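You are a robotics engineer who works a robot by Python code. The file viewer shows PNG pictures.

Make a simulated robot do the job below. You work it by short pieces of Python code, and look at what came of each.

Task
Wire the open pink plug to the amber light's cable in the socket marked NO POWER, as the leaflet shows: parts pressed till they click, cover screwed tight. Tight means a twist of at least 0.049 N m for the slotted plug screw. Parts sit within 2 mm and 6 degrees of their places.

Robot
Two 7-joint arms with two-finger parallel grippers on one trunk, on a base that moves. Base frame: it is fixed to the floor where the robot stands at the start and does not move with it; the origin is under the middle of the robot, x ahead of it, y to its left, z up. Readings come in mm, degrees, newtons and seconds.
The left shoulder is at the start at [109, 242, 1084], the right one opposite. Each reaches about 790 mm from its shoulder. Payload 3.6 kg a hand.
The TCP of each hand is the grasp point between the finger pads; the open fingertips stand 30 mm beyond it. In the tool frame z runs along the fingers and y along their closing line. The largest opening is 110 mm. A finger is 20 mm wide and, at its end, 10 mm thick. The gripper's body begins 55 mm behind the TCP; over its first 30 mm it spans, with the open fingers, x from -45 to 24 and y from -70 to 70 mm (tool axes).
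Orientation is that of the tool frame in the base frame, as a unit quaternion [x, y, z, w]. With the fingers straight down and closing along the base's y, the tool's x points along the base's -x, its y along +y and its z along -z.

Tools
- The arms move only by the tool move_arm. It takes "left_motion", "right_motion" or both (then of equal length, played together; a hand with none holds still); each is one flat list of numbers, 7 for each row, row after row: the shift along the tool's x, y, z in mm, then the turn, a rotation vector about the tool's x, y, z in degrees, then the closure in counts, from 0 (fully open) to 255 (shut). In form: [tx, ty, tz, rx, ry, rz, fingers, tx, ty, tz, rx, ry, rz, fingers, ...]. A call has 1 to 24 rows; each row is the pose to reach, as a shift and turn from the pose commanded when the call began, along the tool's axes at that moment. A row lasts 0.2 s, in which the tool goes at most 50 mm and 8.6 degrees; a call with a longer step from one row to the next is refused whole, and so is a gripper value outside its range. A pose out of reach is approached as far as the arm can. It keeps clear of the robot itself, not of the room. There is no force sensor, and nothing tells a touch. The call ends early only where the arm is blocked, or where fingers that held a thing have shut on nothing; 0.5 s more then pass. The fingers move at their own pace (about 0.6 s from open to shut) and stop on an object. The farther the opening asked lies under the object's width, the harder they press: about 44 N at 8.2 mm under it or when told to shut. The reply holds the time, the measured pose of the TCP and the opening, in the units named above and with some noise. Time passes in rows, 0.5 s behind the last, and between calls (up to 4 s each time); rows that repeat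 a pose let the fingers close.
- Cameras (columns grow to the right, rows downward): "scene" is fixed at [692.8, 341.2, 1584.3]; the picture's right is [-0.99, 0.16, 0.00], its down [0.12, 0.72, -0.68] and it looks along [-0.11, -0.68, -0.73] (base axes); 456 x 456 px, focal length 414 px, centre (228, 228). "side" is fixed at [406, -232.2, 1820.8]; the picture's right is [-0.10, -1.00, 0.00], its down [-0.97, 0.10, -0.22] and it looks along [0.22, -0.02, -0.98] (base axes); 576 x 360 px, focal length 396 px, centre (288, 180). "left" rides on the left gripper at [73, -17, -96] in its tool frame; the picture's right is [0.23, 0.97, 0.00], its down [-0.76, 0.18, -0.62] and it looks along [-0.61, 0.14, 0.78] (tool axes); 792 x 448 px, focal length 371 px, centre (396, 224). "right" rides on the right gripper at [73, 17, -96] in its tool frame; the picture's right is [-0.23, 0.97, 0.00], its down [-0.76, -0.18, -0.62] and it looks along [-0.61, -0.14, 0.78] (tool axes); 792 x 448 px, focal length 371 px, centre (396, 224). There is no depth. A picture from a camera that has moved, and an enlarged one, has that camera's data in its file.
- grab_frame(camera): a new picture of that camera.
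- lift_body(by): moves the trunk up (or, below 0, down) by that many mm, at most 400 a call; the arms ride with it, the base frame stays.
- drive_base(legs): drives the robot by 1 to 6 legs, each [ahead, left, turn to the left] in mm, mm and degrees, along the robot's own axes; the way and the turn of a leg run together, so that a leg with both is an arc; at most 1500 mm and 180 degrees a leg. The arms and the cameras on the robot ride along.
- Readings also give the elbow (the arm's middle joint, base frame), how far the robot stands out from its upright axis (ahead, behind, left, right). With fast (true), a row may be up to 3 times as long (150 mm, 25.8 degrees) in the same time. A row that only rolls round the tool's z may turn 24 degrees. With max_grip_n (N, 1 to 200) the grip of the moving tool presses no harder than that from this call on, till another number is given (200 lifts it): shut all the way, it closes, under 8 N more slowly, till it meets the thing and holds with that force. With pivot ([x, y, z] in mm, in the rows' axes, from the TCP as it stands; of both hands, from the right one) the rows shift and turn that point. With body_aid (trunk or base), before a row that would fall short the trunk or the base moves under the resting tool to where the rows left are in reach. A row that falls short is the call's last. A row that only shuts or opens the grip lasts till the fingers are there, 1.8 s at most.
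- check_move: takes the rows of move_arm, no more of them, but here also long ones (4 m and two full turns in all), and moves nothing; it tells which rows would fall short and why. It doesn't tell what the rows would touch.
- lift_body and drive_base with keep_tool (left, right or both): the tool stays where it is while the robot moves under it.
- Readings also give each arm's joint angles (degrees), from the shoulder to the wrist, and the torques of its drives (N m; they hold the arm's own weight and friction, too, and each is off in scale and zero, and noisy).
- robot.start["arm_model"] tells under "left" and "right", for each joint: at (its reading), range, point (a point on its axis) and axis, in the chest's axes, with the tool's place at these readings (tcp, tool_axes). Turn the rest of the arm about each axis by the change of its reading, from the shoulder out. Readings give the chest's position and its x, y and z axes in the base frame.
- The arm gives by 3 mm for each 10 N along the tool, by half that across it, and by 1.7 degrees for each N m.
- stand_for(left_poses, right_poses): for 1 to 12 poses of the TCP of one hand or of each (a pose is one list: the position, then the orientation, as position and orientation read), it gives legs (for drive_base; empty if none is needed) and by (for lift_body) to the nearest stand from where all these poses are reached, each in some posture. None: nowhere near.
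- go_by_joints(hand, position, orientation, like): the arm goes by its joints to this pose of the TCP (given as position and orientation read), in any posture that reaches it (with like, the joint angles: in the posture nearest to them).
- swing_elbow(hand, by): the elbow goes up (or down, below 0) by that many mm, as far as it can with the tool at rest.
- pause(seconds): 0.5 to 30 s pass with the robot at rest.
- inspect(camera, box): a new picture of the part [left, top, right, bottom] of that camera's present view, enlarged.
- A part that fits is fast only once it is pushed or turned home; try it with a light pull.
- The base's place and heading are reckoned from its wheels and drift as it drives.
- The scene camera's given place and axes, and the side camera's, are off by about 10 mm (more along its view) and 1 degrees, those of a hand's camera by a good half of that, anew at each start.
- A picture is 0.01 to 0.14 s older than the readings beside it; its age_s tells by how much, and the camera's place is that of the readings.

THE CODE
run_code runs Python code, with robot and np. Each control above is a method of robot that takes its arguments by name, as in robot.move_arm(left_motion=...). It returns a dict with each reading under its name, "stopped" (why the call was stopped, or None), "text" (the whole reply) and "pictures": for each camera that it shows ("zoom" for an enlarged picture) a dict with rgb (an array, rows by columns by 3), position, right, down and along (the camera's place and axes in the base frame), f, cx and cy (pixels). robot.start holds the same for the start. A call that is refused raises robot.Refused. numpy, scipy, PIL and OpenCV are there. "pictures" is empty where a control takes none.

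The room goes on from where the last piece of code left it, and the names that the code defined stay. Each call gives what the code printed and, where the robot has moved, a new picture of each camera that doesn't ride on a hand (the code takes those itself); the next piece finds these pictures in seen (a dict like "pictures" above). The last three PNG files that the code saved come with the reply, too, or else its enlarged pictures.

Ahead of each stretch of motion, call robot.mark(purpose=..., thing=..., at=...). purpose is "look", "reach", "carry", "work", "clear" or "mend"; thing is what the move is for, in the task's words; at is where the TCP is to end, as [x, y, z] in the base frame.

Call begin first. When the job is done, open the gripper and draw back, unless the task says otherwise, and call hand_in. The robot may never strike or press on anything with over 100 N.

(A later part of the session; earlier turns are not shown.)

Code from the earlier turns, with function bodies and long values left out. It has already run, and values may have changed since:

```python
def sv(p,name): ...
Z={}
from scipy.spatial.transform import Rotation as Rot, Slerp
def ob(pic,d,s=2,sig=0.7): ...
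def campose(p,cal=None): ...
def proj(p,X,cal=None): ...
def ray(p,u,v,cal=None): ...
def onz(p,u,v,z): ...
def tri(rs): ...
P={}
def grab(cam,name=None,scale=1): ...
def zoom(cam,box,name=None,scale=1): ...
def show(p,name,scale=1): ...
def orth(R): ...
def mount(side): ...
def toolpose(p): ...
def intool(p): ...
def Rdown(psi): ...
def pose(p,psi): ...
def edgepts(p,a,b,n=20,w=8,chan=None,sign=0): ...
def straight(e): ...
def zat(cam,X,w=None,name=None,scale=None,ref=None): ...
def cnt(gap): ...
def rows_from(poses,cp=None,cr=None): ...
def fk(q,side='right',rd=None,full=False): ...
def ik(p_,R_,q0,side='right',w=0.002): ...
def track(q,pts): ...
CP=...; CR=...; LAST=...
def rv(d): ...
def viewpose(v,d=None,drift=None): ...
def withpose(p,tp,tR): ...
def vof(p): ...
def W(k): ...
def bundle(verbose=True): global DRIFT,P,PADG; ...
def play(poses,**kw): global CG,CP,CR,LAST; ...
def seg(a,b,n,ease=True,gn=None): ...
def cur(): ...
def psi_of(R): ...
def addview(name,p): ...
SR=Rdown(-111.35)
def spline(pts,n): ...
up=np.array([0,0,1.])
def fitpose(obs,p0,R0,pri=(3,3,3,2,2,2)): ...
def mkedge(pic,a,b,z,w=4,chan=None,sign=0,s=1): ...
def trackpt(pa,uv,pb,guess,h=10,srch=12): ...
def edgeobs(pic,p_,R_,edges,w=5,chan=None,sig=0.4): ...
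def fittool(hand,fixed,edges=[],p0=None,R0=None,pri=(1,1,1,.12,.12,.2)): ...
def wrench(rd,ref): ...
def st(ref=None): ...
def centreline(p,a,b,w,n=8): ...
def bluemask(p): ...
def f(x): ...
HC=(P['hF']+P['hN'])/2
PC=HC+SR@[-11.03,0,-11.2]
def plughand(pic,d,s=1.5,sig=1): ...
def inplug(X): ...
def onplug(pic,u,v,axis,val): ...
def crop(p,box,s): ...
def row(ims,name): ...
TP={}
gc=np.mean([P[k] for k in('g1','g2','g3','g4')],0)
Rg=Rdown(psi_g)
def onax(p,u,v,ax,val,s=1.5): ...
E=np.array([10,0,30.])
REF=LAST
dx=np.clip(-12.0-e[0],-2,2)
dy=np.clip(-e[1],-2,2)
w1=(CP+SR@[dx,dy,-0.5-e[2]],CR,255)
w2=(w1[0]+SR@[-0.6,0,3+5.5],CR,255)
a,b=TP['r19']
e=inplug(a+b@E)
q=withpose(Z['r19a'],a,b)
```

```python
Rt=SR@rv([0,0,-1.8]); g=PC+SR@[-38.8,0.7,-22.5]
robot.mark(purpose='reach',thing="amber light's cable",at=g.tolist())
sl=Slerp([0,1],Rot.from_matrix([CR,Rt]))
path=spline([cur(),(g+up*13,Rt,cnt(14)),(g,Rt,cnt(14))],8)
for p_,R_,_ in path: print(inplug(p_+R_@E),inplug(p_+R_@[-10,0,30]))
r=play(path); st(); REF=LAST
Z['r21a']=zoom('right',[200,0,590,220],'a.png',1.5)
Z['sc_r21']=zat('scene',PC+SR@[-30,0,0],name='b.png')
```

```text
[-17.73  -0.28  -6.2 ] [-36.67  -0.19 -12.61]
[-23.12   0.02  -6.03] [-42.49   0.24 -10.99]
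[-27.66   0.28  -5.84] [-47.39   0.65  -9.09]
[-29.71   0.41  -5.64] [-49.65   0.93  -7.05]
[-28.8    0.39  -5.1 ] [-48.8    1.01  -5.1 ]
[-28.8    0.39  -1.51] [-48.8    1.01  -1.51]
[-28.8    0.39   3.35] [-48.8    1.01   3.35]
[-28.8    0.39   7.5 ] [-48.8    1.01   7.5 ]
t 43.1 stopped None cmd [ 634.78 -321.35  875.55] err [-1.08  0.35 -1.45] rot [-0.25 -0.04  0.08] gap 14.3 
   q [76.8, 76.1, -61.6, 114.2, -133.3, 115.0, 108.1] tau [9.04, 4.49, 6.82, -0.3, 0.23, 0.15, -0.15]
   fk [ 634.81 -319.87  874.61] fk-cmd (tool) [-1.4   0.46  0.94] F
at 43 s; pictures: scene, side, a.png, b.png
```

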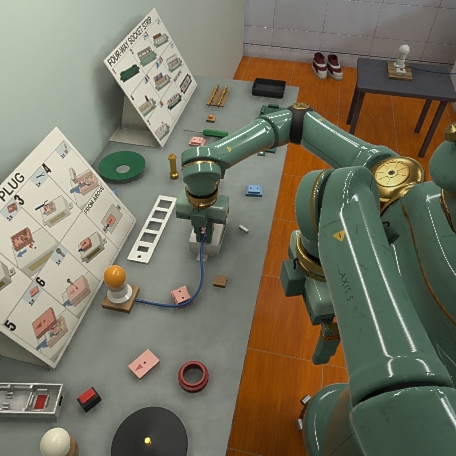

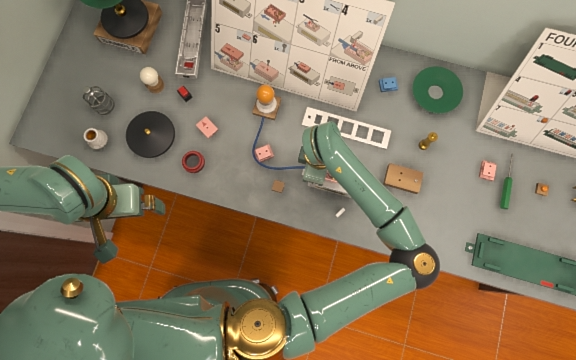

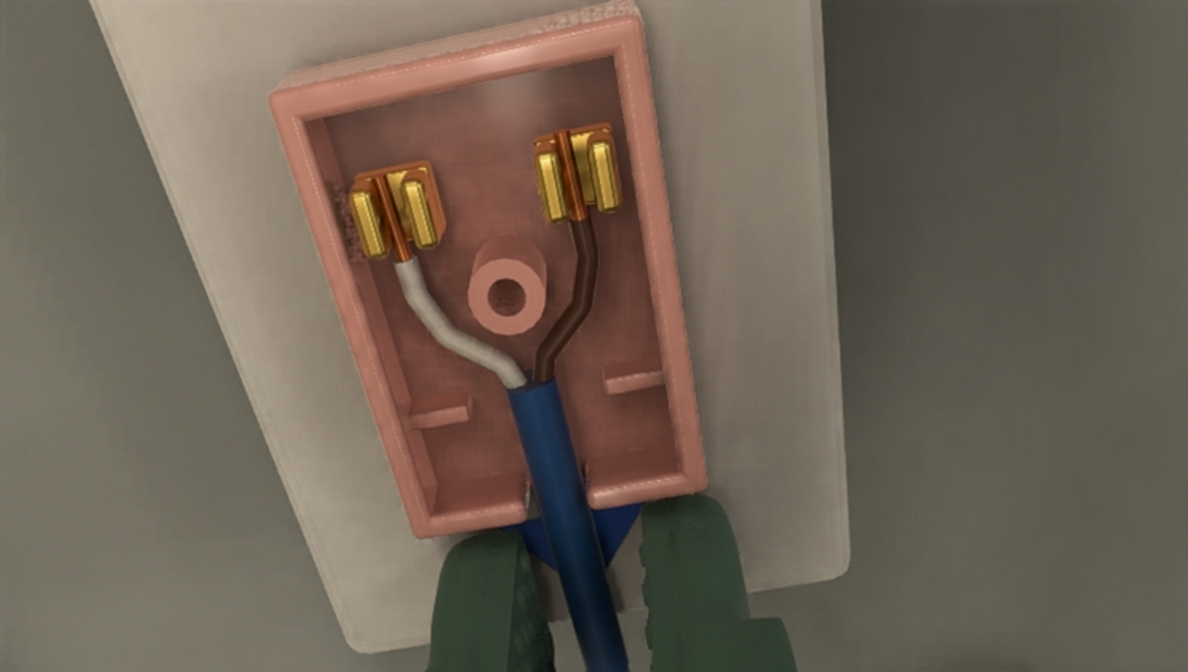

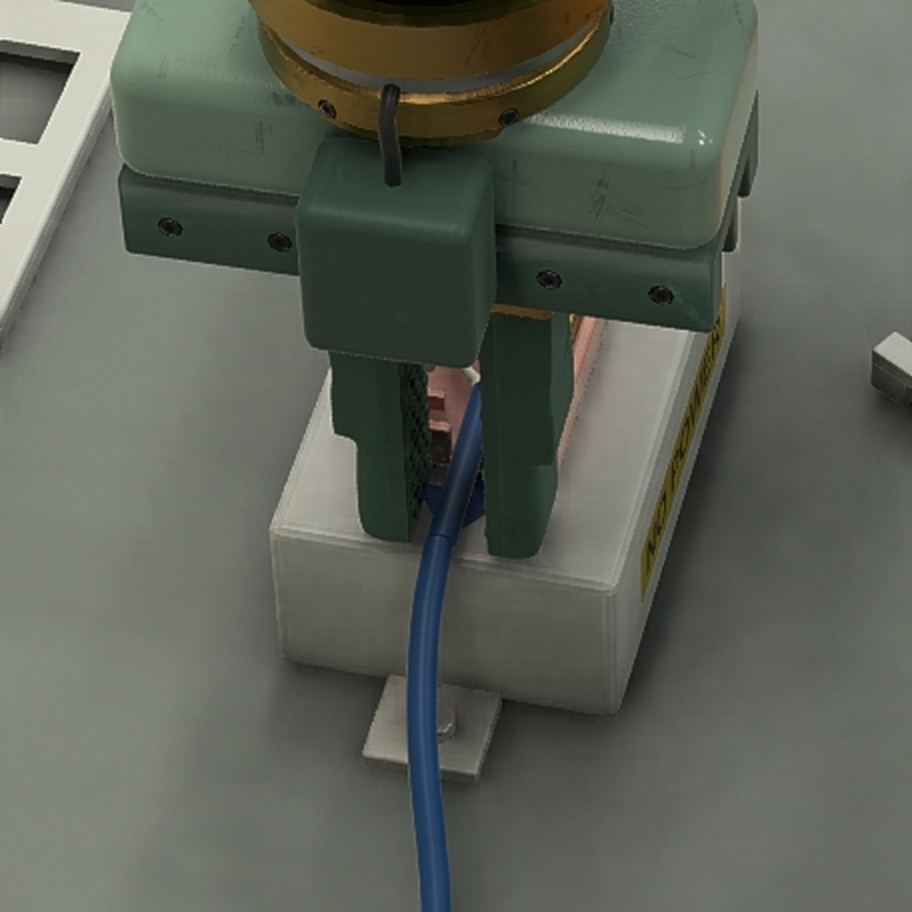

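```python
TP['r21']=fittool(plughand(Z['r21a'],dict(p1=(267,96),p2=(641,10),p3=(709,489),p4=(418,540),boss=(506.5,297))),[(Z['sc_r21'],[-9.7,7.85,29.93],489/2,555/2,1.5),(Z['sc_r21'],[-9.7,-7.85,29.93],411/2,542/2,1.5)])
a,b=TP['r21']; print(inplug(a),np.degrees(Rot.from_matrix(SR.T@b).as_rotvec()))
cl=centreline(bluemask(Z['r21a']),np.array([538,405])/1.5,np.array([603,655])/1.5,21,10)
zc=4.45-inplug(a)[2]
print(np.array([onax(intool(Z['r21a']),u,v,2,zc,1) for u,v in cl]))
cl=centreline(bluemask(Z['r14a']),np.array([550,430])/1.5,np.array([570,500])/1.5,22,4)
print('held',np.array([onax(intool(Z['r14a']),u,v,2,24,1) for u,v in cl]))
print((onax(intool(Z['r21a']),379,176,2,zc-.7)+onax(intool(Z['r21a']),562,131,2,zc-.7))/2,(onax(intool(Z['r14a']),393,205,2,23.3)+onax(intool(Z['r14a']),577,161,2,23.3))/2)
```

```text
tool d (vs fk) [ 0.88  0.32 -0.7  -0.01  0.02  0.25] res [-1.  -0.2  1.3  2.5  0.2  0.1 -1.1 -0.2  0.  -1.1 -1.1 -0.3 -0.9  0.2]
[-39.3    1.5  -22.26] [-0.04 -0.04 -1.45]
width [30.6 30.  29.4 28.3 29.2  2.5 28.4 28.3 27.1 25.7]
[[ 26.89  -1.17  26.71]
 [ 23.33  -1.17  26.71]
 [ 19.65  -1.16  26.71]
 [ 15.85  -1.15  26.71]
 [ 11.91  -1.15  26.71]
 [  8.06   1.83  26.71]
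 [  3.61  -1.15  26.71]
 [ -0.76  -1.06  26.71]
 [ -5.31  -1.06  26.71]
 [-10.01  -0.96  26.71]]
width [31.2 30.4 29.9 29.2]
held [[24.8  -0.19 24.  ]
 [21.77 -0.22 24.  ]
 [18.66 -0.2  24.  ]
 [15.45 -0.2  24.  ]]
[54.71 -1.13 26.01] [52.35 -0.1  23.3 ]
at 43 s; pictures: none, as the robot has not moved
```

```python
robot.mark(purpose='work',thing="amber light's cable, light pull",at=(CP+up*1.4).tolist())
g=CP+CR@[0,-0.9,0]
r=play([(g,CR,cnt(14)),(g,CR,255)],max_grip_n=2.5); st(REF)
Z['r22a']=zoom('right',[200,0,590,220]); Z['sc_r22']=zat('scene',PC+SR@[-30,0,0])
r=play([(g+up*1.4,CR,255)]); st(REF)
Z['r23a']=zoom('right',[200,0,590,220],'a.png',1.5); Z['sc_r23']=zat('scene',PC+SR@[-30,0,0],name='b.png')
for n,uv in dict(boss=(506.5,297),sh=(533,385),wb=(408,265),bb=(582,222)).items():
    uv=np.array(uv)/1.5; print(n,[trackpt(Z['r21a'],uv,Z[k],uv,12)[0]-uv for k in('r22a','r23a')])
for uv in [(274.5,140),(219,271),(212,310)]: print(uv,[trackpt(Z['sc_r21'],uv,Z[k],uv,6,5)[0]-uv for k in('sc_r22','sc_r23')])
row([crop(Z[k],(195,240,260,300),6) for k in('sc_r21','sc_r22','sc_r23')],'c.png')
```

```text
t 43.9 stopped None cmd [ 635.63 -321.65  875.55] err [-0.63  0.75 -0.55] rot [-0.25 -0.04  0.08] gap 5.7 
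   q [77.0, 76.0, -61.7, 113.9, -133.3, 115.2, 107.8] tau [8.55, 3.87, 6.27, -0.62, 0.1, 0.23, -0.12]
   fk [ 635.28 -320.39  875.27] fk-cmd (tool) [-1.07  0.74  0.28] F [ 0.78 -0.02  1.68]
t 44.4 stopped None cmd [ 635.63 -321.65  876.95] err [ 1.37  1.55 -0.25] rot [-0.28 -0.2   0.08] gap 5.8 
   q [77.1, 76.0, -61.6, 113.8, -133.2, 115.4, 107.6] tau [9.62, 3.77, 7.74, -1.04, 0.11, -0.11, -0.16]
   fk [ 635.52 -320.81  876.06] fk-cmd (tool) [-0.76  0.38  0.89] F [-0.79 -1.28 -1.29]
boss [array([ 6.49, -2.61]), array([ 7.18, -3.79])]
sh [array([ 5.75, -2.48]), array([ 6.09, -3.25])]
wb [array([ 6.7 , -2.06]), array([ 7.77, -3.29])]
bb [array([ 6.26, -2.7 ]), array([ 7.09, -3.31])]
(274.5, 140) [array([-2.81, -1.81]), array([-3.21, -2.91])]
(219, 271) [array([0.46, 0.31]), array([-1.08,  3.61])]
(212, 310) [array([0.05, 2.12]), array([-0.  , -4.39])]
at 44 s; pictures: scene, side, a.png, b.png, c.png
```

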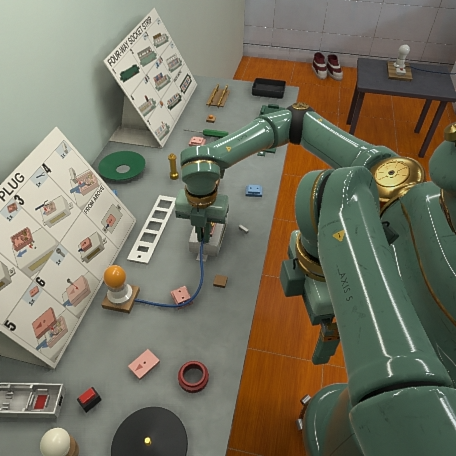

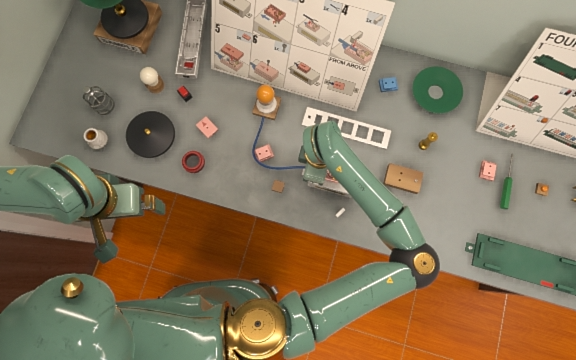

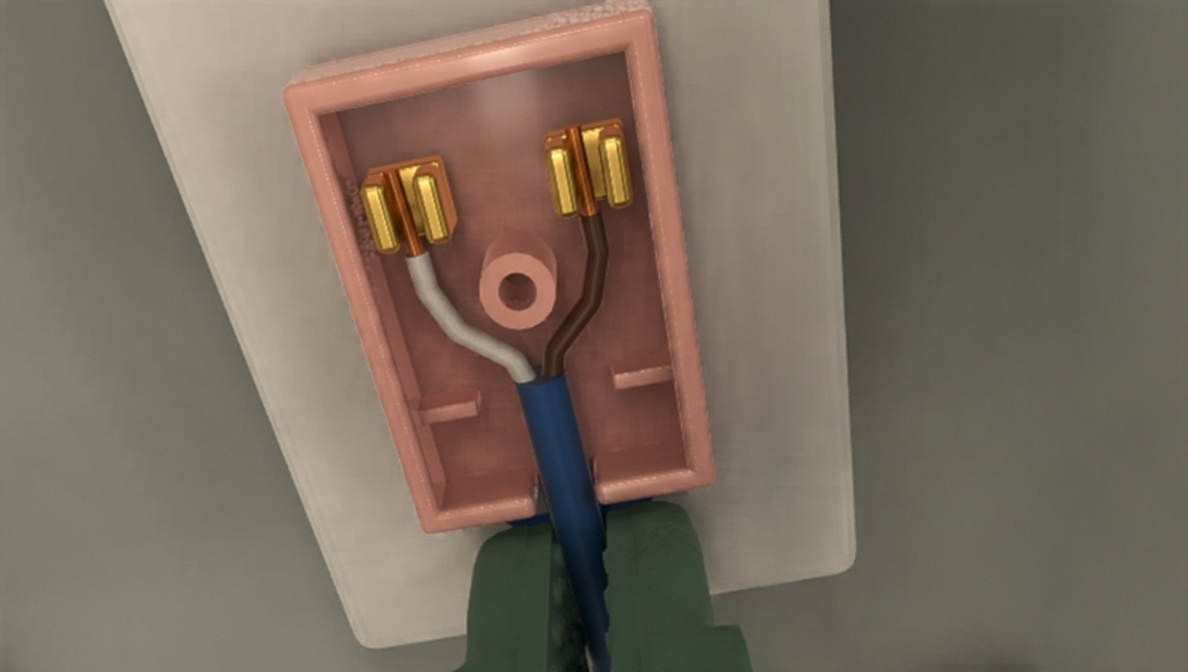

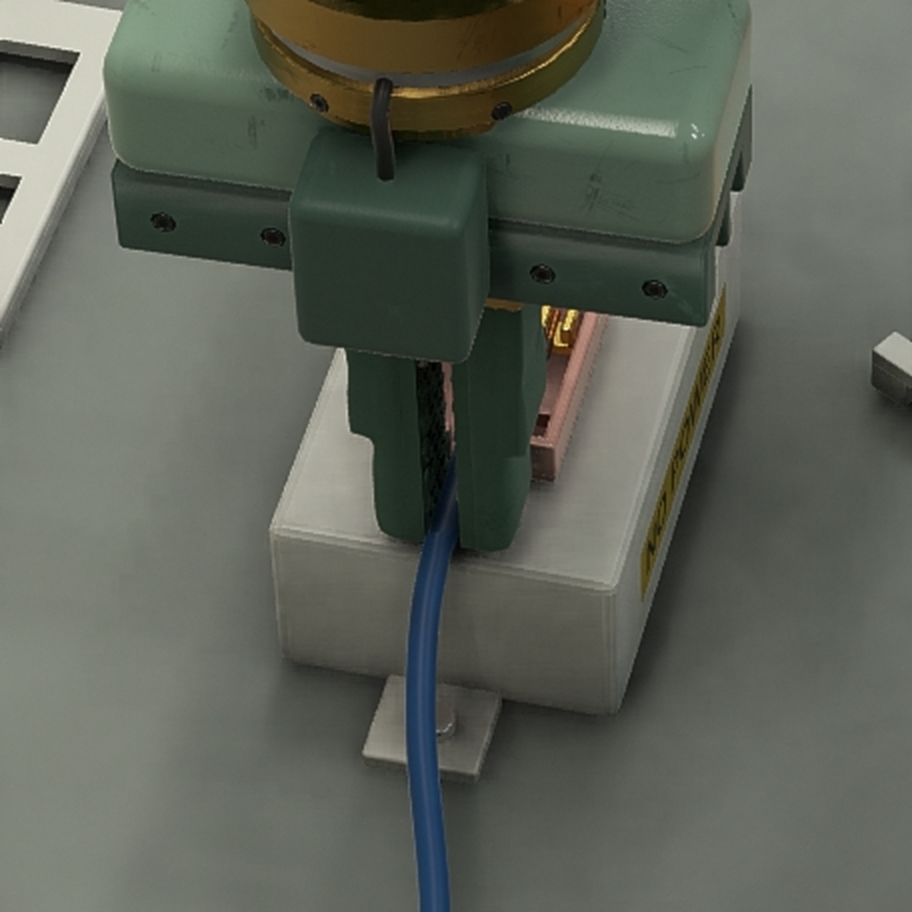

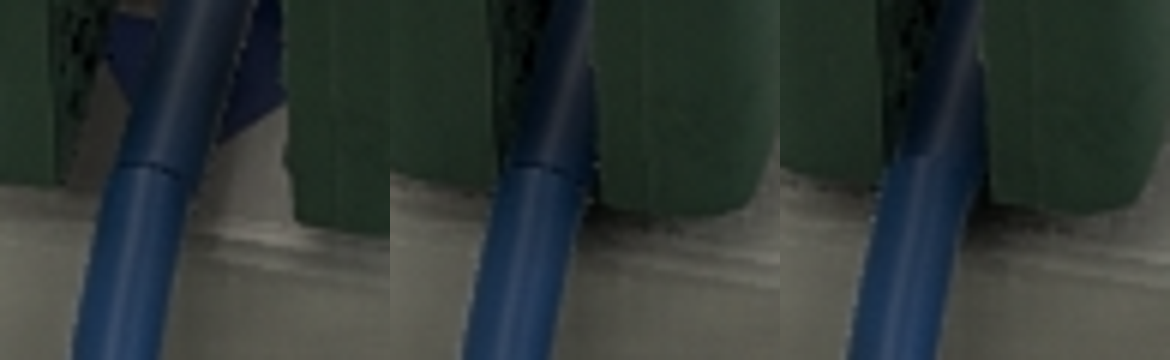

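```python
row([crop(Z[k],(265,145,295,195),10) for k in('sc_r18','sc_r20','sc_r22','sc_r23')],'a.png')
row([crop(Z[k],(350,70,440,190),6) for k in('r22a','r23a')],'b.png')
for uv in [(272,138),(82,112),(327,145),(250,272),(200,265)]: print(uv,trackpt(Z['sc_r22'],uv,Z['sc_r23'],uv,8,5)[0]-uv)
```

```text
(272, 138) [-0.57 -1.08]
(82, 112) [-0.48 -0.83]
(327, 145) [-0.47 -0.94]
(250, 272) [ 0.03 -0.62]
(200, 265) [0.66 0.16]
at 44 s; pictures: a.png, b.png
```

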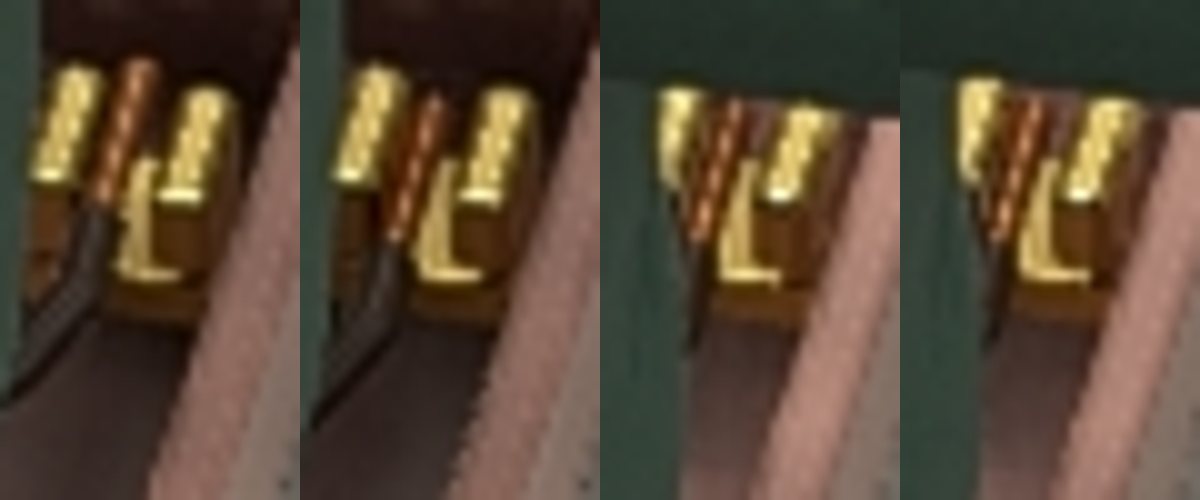

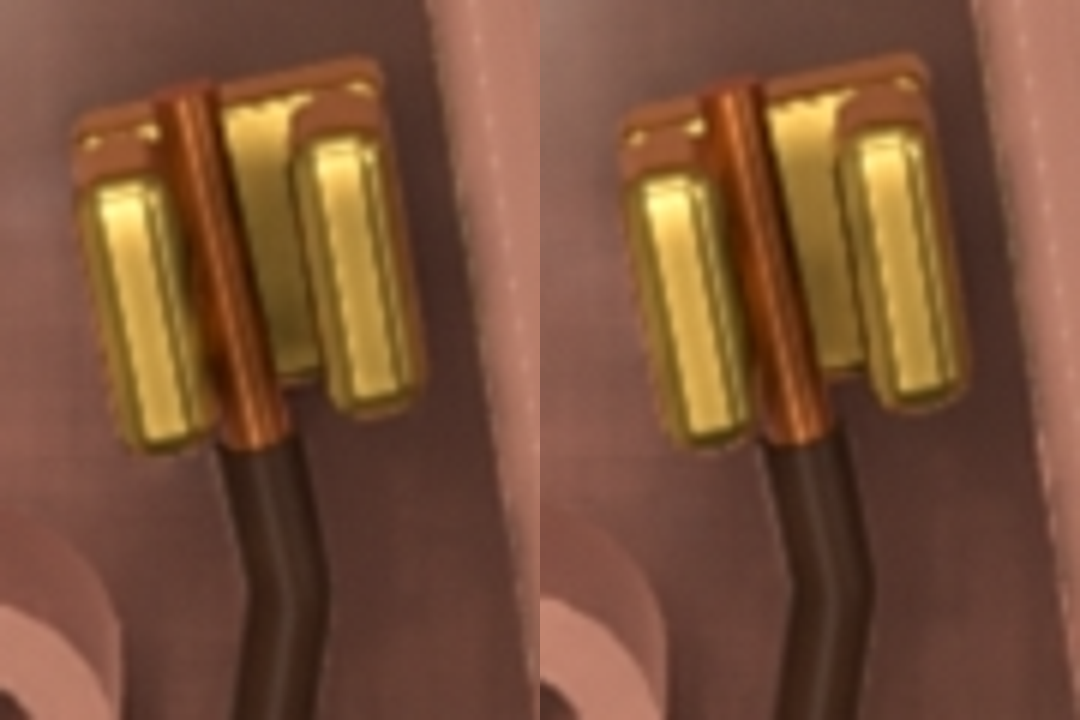

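```python
robot.mark(purpose='clear',thing="amber light's cable",at=(CP+up*18).tolist())
r=play([(CP,CR,cnt(18))]); assert r['right_finger_gap']>10
g=gc+up*28.0
robot.mark(purpose='reach',thing='cord grip',at=g.tolist())
path=spline([cur(),(CP+up*18,CR,cnt(20)),(np.array([585,-345,900.]),Rdown(-126),cnt(32)),(np.array([g[0]+6,g[1]+2,878]),Rg,cnt(36)),(g,Rg,cnt(36))],11)
r=play(path,max_grip_n=200); st()
Z['r24']=grab('right')
Z['r24a']=zoom('right',[300,130,490,237],'a.png',1.5)
Z['sc_r24']=zat('scene',(gc+PC)/2,name='b.png')
Z['si_r24']=zat('side',HC,name='c.png')
```

```text
t 45.1 stopped None cmd [ 635.63 -321.65  876.95] err [1.17 0.75 0.85] rot [-0.28 -0.2   0.08] gap 18.4 
   q [77.2, 76.0, -61.6, 113.7, -133.2, 115.6, 107.4] tau [9.04, 3.35, 6.74, -0.76, 0.16, 0.2, -0.16]
t 47.8 stopped None cmd [ 526.54 -376.3   838.84] err [-0.54 -1.2  -0.44] rot [-0.4   0.11 -0.09] gap 34.8 
   q [72.1, 100.8, -72.9, 127.5, -120.4, 89.2, 144.1] tau [3.42, 5.25, 5.84, -1.1, 0.14, 0.08, -0.09]
   fk [ 525.08 -376.95  839.08] fk-cmd (tool) [ 1.55  0.38 -0.24] F
at 48 s; pictures: scene, side, a.png, b.png, c.png
```

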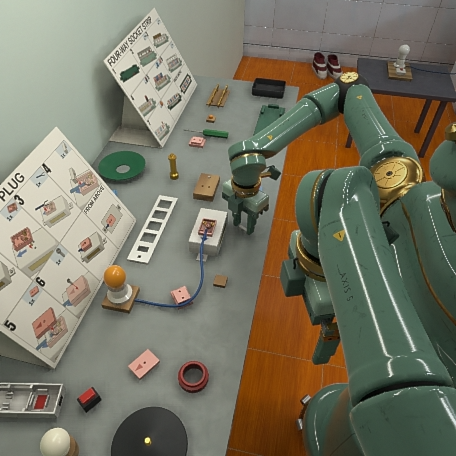

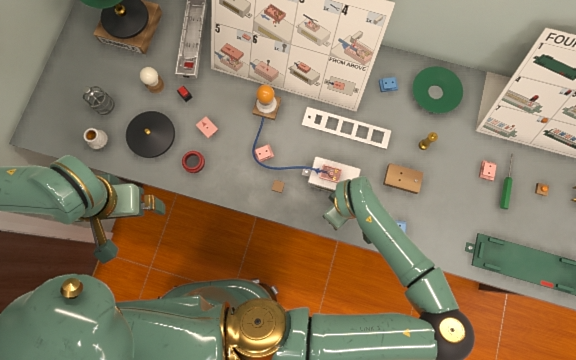

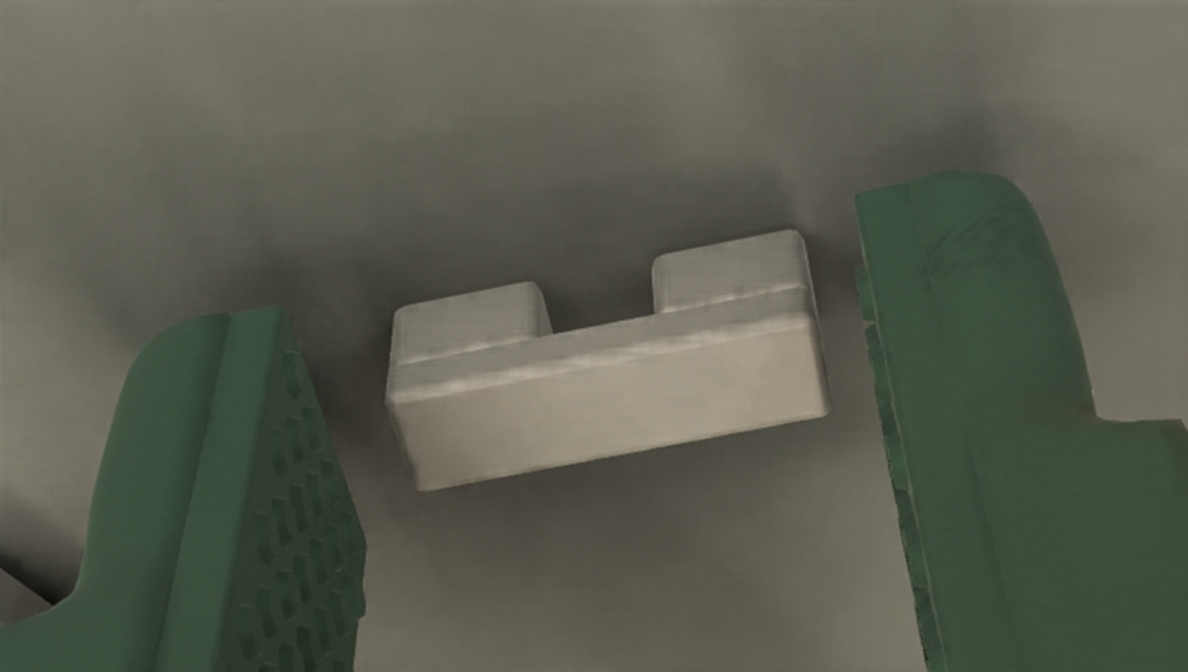

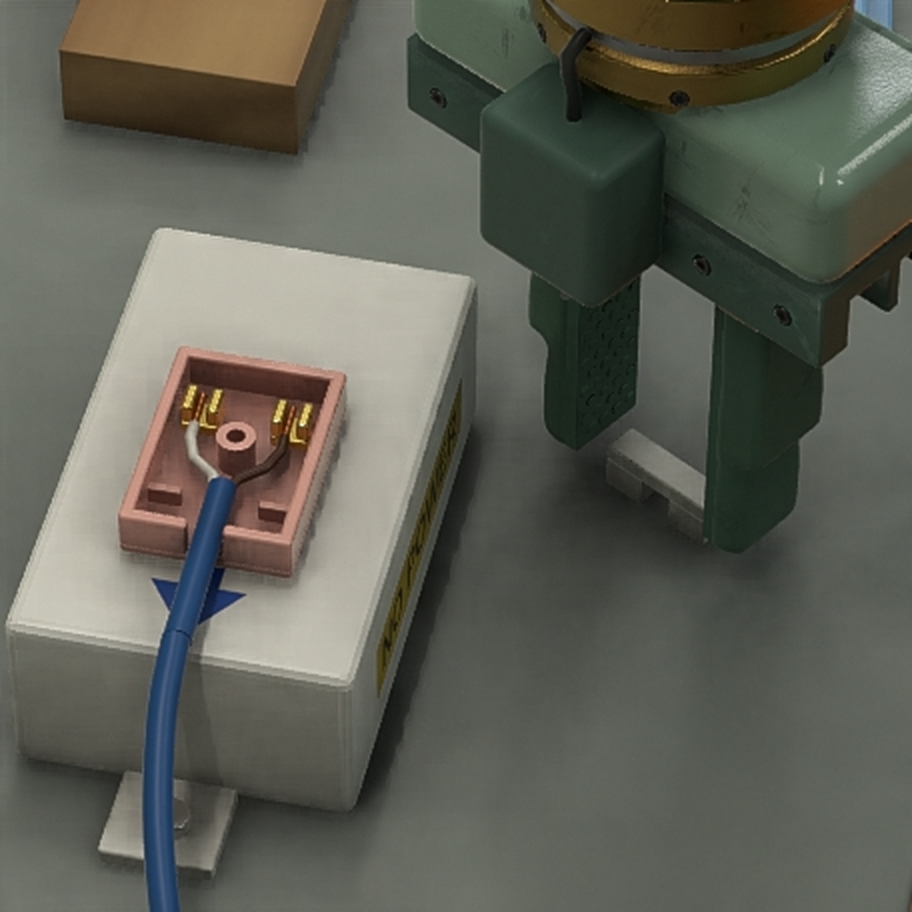

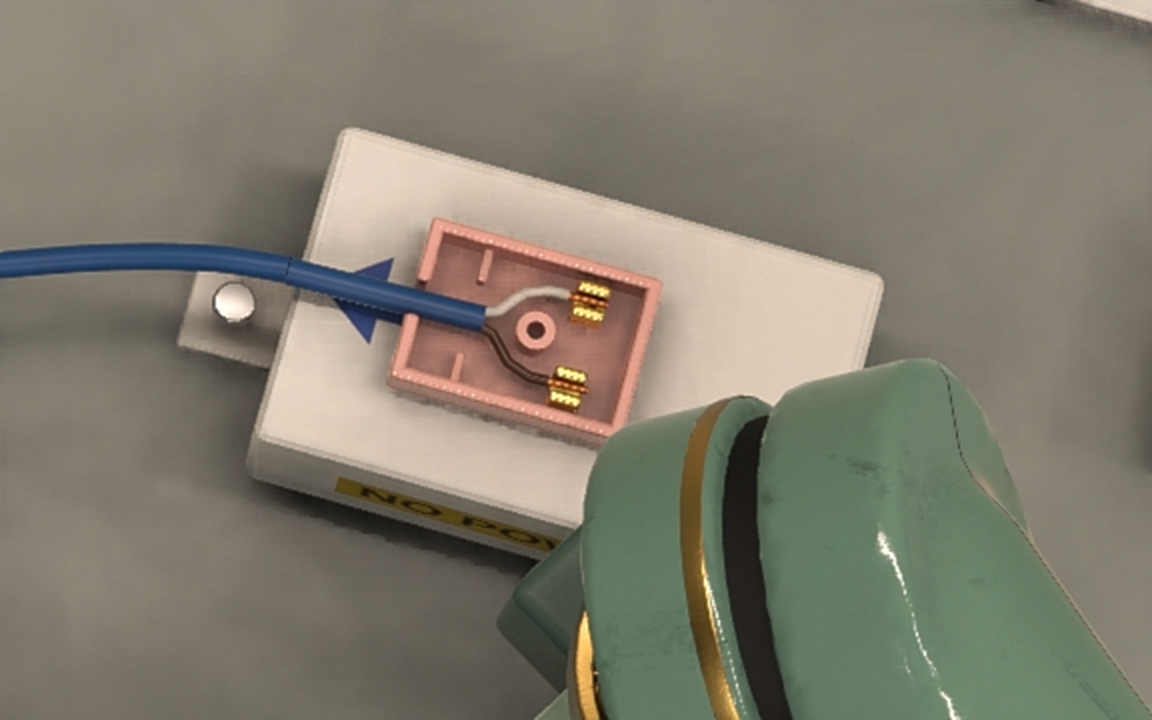

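```python
hand=[(Z['r24a'],P[k],u/1.5,v/1.5,1.5) for k,(u,v) in dict(g1=(385,398),g2=(421,493),g3=(832,414),g4=(817,309)).items()]
fx=[(Z['sc_r24'],[-9.7,-18.1,29.93],577/2,451/2,1),(Z['sc_r24'],[9.7,-18.1,29.93],636/2,406/2,1)]
tp,tR=fittool(hand,fx); e=tR.T@(gc-tp)
print(tp,'grip in tool',e,np.degrees(Rot.from_matrix(tR.T@Rg).as_rotvec()))
assert np.abs(e-[0,0,27.8]).max()<2.5
g=CP+CR@(e-[0,0,27.8])
r=play([(g,CR,cnt(31)),(g,CR,255)],max_grip_n=30); st()
Z['r25a']=zoom('right',[300,130,490,237],'c.png',1.5)
assert 24<r['right_finger_gap']<29
t=PC+SR@[-17.7,0.3,-38.5-3.5]
robot.mark(purpose='carry',thing='cord grip',at=(t-up*11.5).tolist())
path=spline([cur(),(CP+[3,1,40],CR,255),(np.array([562,-364,903.]),Rdown(-128),255),(t+[-6,-2,8],SR,255),(t,SR,255)],13)
print(np.array([p[0] for p in path]))
r=play(path); st(); REF=LAST
Z['r26a']=zoom('right',[200,40,590,260],'a.png',1.5)
Z['r26b']=zoom('right',[300,130,490,237],'c.png',1.5)
Z['sc_r26']=zat('scene',PC+SR@[-30,0,0],name='b.png')
```

```text
tool d (vs fk) [-0.41 -1.12  0.07 -0.01 -0.    0.1 ] res [ 1.9 -0.6 -0.5 -0.1  0.2 -0.1 -1.5  3.  -0.7  0.4 -0.2 -0.5]
[ 526.09 -377.58  839.  ] grip in tool [-1.15  0.66 28.17] [ 0.17 -0.02 -0.06]
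t 48.4 stopped None cmd [ 527.04 -375.07  838.47] err [0.76 0.97 0.33] rot [-0.18 -0.18 -0.09] gap 26.9 
   q [72.1, 100.6, -72.8, 127.8, -120.6, 89.1, 144.7] tau [3.27, 6.12, 5.32, -0.63, -0.02, -0.01, -0.1]
   fk [ 526.17 -374.71  839.22] fk-cmd (tool) [ 0.46  0.82 -0.76] F 
[[ 527.18 -375.03  847.77]
 [ 527.69 -374.86  858.41]
 [ 528.7  -374.52  869.38]
 [ 530.3  -373.99  879.59]
 [ 537.22 -371.84  890.25]
 [ 549.82 -367.9   899.57]
 [ 563.48 -363.51  903.  ]
 [ 579.76 -357.91  903.02]
 [ 597.72 -351.55  903.04]
 [ 612.62 -346.24  903.05]
 [ 621.38 -343.18  903.05]
 [ 625.5  -341.79  899.85]
 [ 627.47 -341.15  895.05]]
t 51.4 stopped None cmd [ 627.47 -341.15  895.05] err [ 0.53 -0.25 -0.15] rot [-0.16  0.03  0.09] gap 26.9 
   q [75.5, 79.0, -57.1, 113.8, -133.1, 118.5, 104.6] tau [7.78, 4.6, 6.8, -0.41, 0.26, 0.05, -0.08]
   fk [ 626.13 -340.58  895.64] fk-cmd (tool) [-0.04  1.45 -0.6 ] F
at 51 s; pictures: scene, side, a.png, c.png, b.png
```

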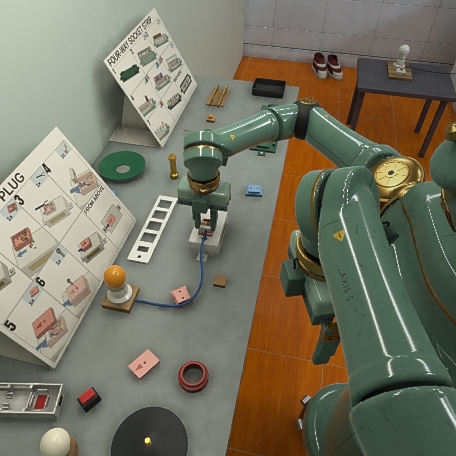

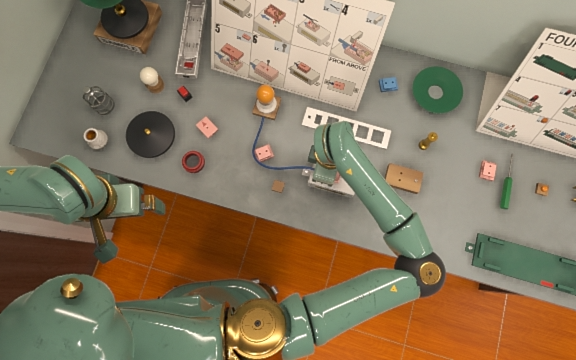

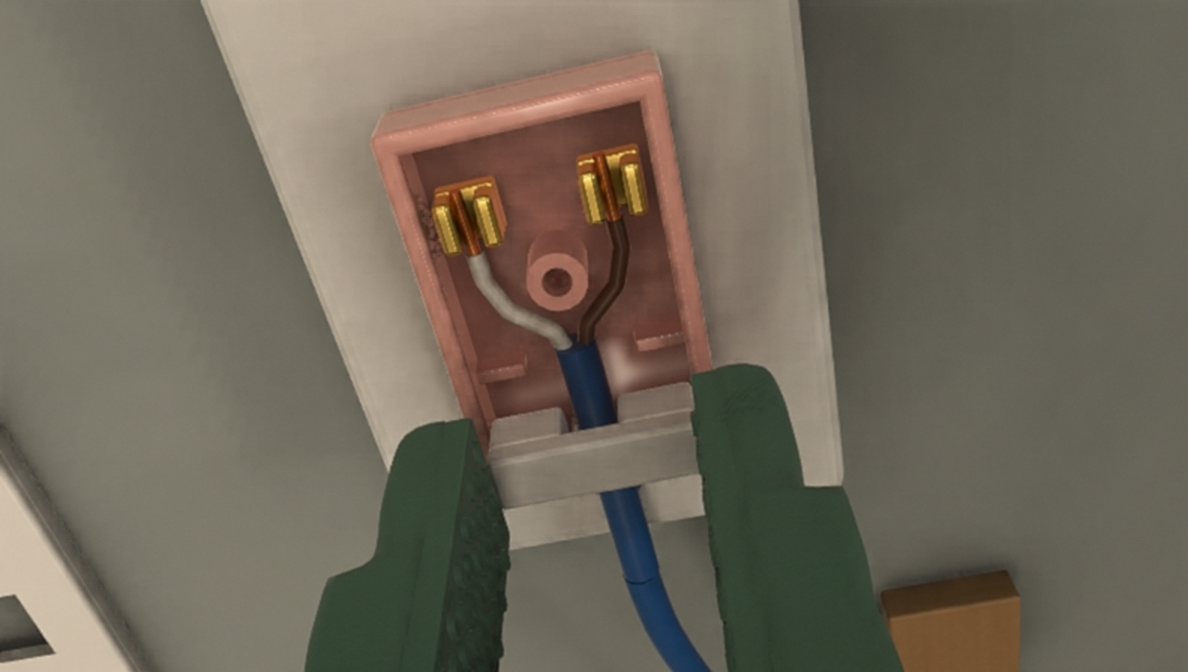

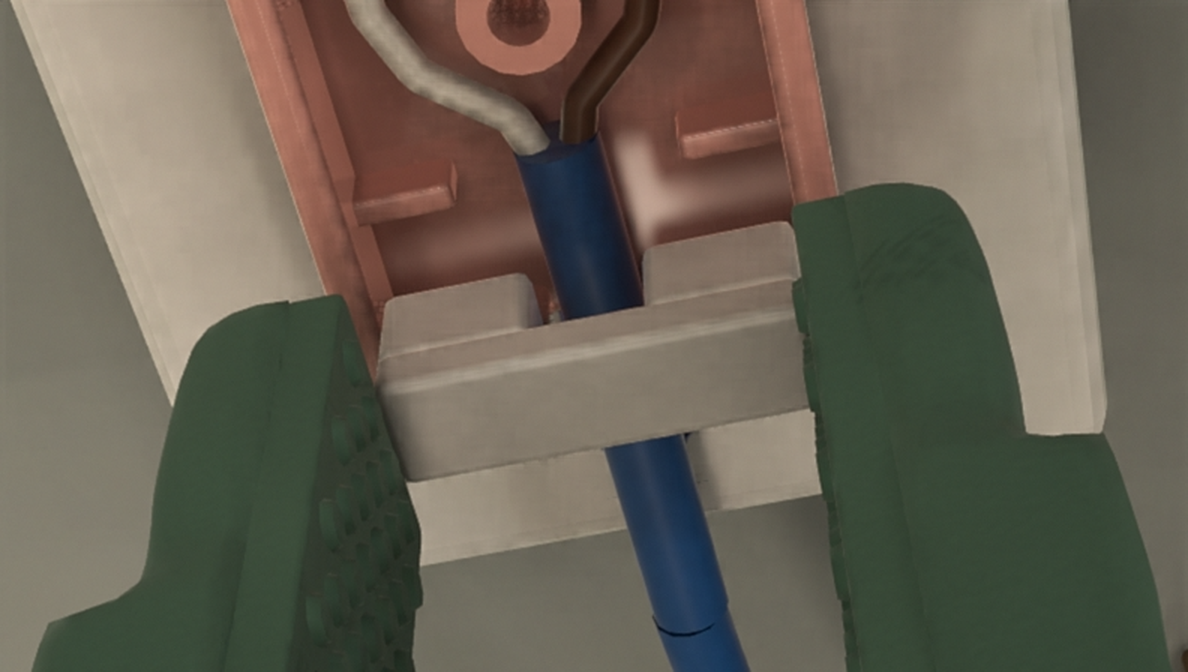

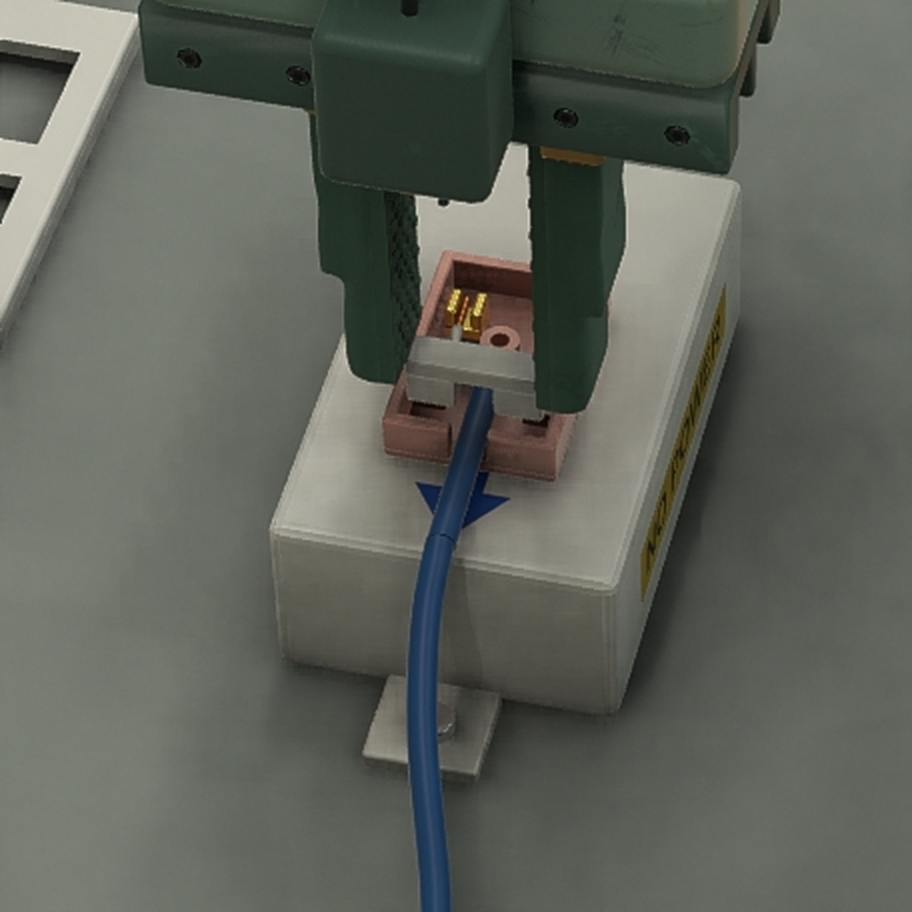

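```python
TP['r26']=fittool(plughand(Z['r26a'],dict(p1=(370,143),p2=(662,71),boss=(556.5,281.5))),[(Z['sc_r26'],[-9.7,14.15,29.93],536/2,410/2,1),(Z['sc_r26'],[-9.7,-14.15,29.93],394/2,384/2,1)])
a,b=TP['r26']; print(inplug(a),np.degrees(Rot.from_matrix(SR.T@b).as_rotvec()))
q=withpose(Z['r26b'],a,b)
GM=dict(g1=[3.85,-13.85,0],g2=[-3.85,-13.8,0],bl=[3.85,-13.8,10.7],br=[3.85,13.8,10.7],bb=[-3.85,-13.8,10.7],g3=[-3.85,13.8,0])
o=[(q,GM[k],u/1.5,v/1.5,1.5) for k,(u,v) in dict(g1=(376,389),g2=(413,484),bl=(388,301),br=(791,219)).items()]+[(Z['sc_r26'],GM[k],u/2,v/2,.7) for k,(u,v) in dict(g1=(416,336),g2=(407,362),bb=(407,400)).items()]
gp,gR=fitpose(o,a+b@[0,0,27.8],b,pri=(2,1,1,.5,1.5,.5)); print('top',inplug(gp),'bottom',inplug(gp+gR@[0,0,10.7]),'in tool',b.T@(gp-a))
for uv in [(728,150),(728,128),(400,216),(400,193)]: print('rib',inplug(onz(q,uv[0]/1.5,uv[1]/1.5,PC[2]-4.3)))
cl=centreline(bluemask(Z['r26b']),np.array([565,190])/1.5,np.array([597,295])/1.5,38,4); print([inplug(onz(q,u,v,PC[2]-4.6)) for u,v in cl])
crop(Z['sc_r26'],(180,150,300,245),8).save('a.png')
```

```text
tool d (vs fk) [ 0.23 -1.16 -0.45  0.    0.    0.16] res [-0.6 -1.7  0.3  1.1  0.2  0.1 -0.7 -0.7  1.1  0.7]
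[-17.51   0.59 -43.05] [-0.03  0.    0.18]
fit d [-0.58  0.22  0.78  0.28 -0.05 -0.42] res [ 0.86 -0.26 -0.9   0.02  0.14 -0.03  0.6   0.06 -0.67 -0.49 -1.05  0.4   0.3  -0.4 ]
top [-18.1    0.82 -14.47] bottom [-18.11   0.77  -3.77] in tool [-0.58  0.22 28.58]
rib [-12.5   10.99   4.3 ]
rib [-10.87  11.29   4.3 ]
rib [-12.51 -12.21   4.3 ]
rib [-10.78 -11.74   4.3 ]
width [50.7 50.5 50.1 48.2]
[array([-13.18,  -0.33,   4.6 ]), array([-16.03,  -0.25,   4.6 ]), array([-18.93,  -0.13,   4.6 ]), array([-21.9 ,  -0.02,   4.6 ])]
at 51 s; pictures: a.png
```

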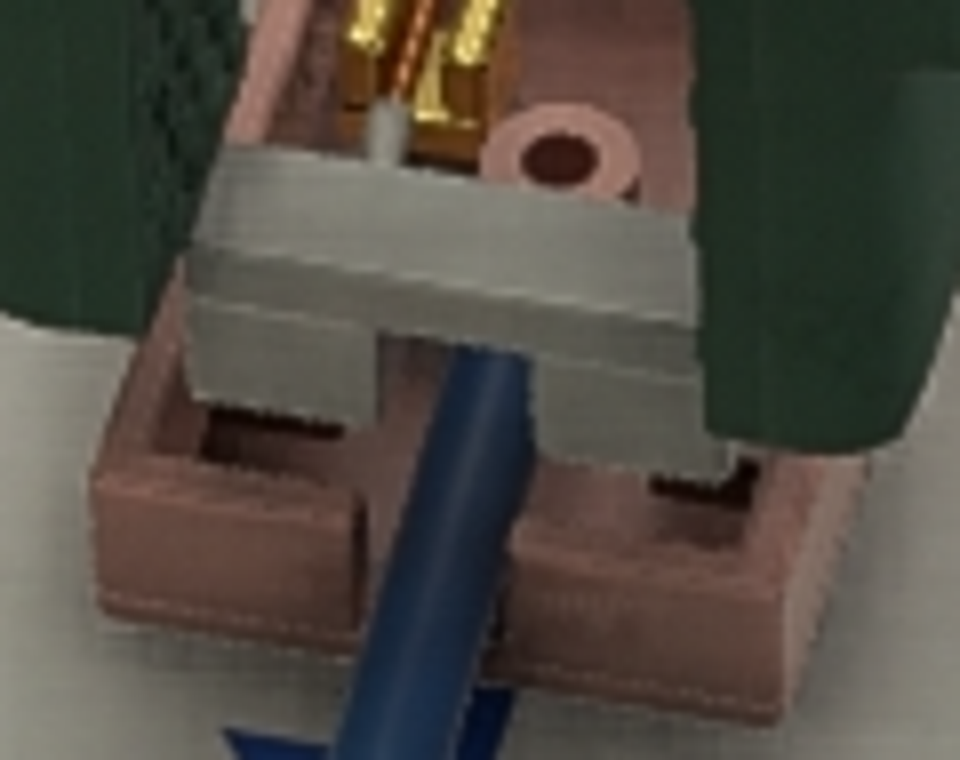

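```python
w1=(CP+SR@[0.85,-0.85,2.6],CR,255); w2=(w1[0]-up*7.5,CR,255)
robot.mark(purpose='work',thing='cord grip into the plug',at=(w1[0]-up*9).tolist())
r=play(seg(cur(),w1,1,ease=False)+seg(w1,w2,3)); a=st(REF)
Z['r27a']=zoom('right',[200,40,590,260],'c.png',1.5)
if a[2]-CP[2]<2.2:
    r=play(seg(cur(),(CP-up*6.5,CR,255),4,ease=False)); st(REF)
Z['r28a']=zoom('right',[200,40,590,260],'a.png',1.5)
Z['r28b']=zoom('right',[300,130,490,237])
Z['sc_r28']=zat('scene',PC+SR@[-30,0,0]); crop(Z['sc_r28'],(180,150,300,245),8).save('b.png')
```

```text
t 52.5 stopped None cmd [ 627.95 -342.25  884.95] err [1.45 0.05 0.65] rot [-0.09 -0.06  0.09] gap 26.9 
   q [73.9, 79.1, -57.2, 113.5, -132.7, 116.1, 105.5] tau [8.24, 4.54, 6.47, -0.72, 0.17, 0.3, -0.14]
   fk [ 626.76 -342.16  885.96] fk-cmd (tool) [ 0.35  1.14 -1.01] F [ 1.55  0.75 -0.42]
t 53.5 stopped None cmd [ 627.95 -342.25  878.45] err [1.15 1.15 5.85] rot [0.25 0.03 0.09] gap 26.9 
   q [73.5, 79.0, -57.2, 113.5, -132.8, 115.7, 105.8] tau [3.12, 3.91, 2.71, -0.52, 0.47, 0.21, -0.06]
   fk [ 628.   -341.27  885.32] fk-cmd (tool) [-0.93  0.31 -6.87] F [-0.06  1.01 12.85]
at 54 s; pictures: scene, side, c.png, a.png, b.png
```

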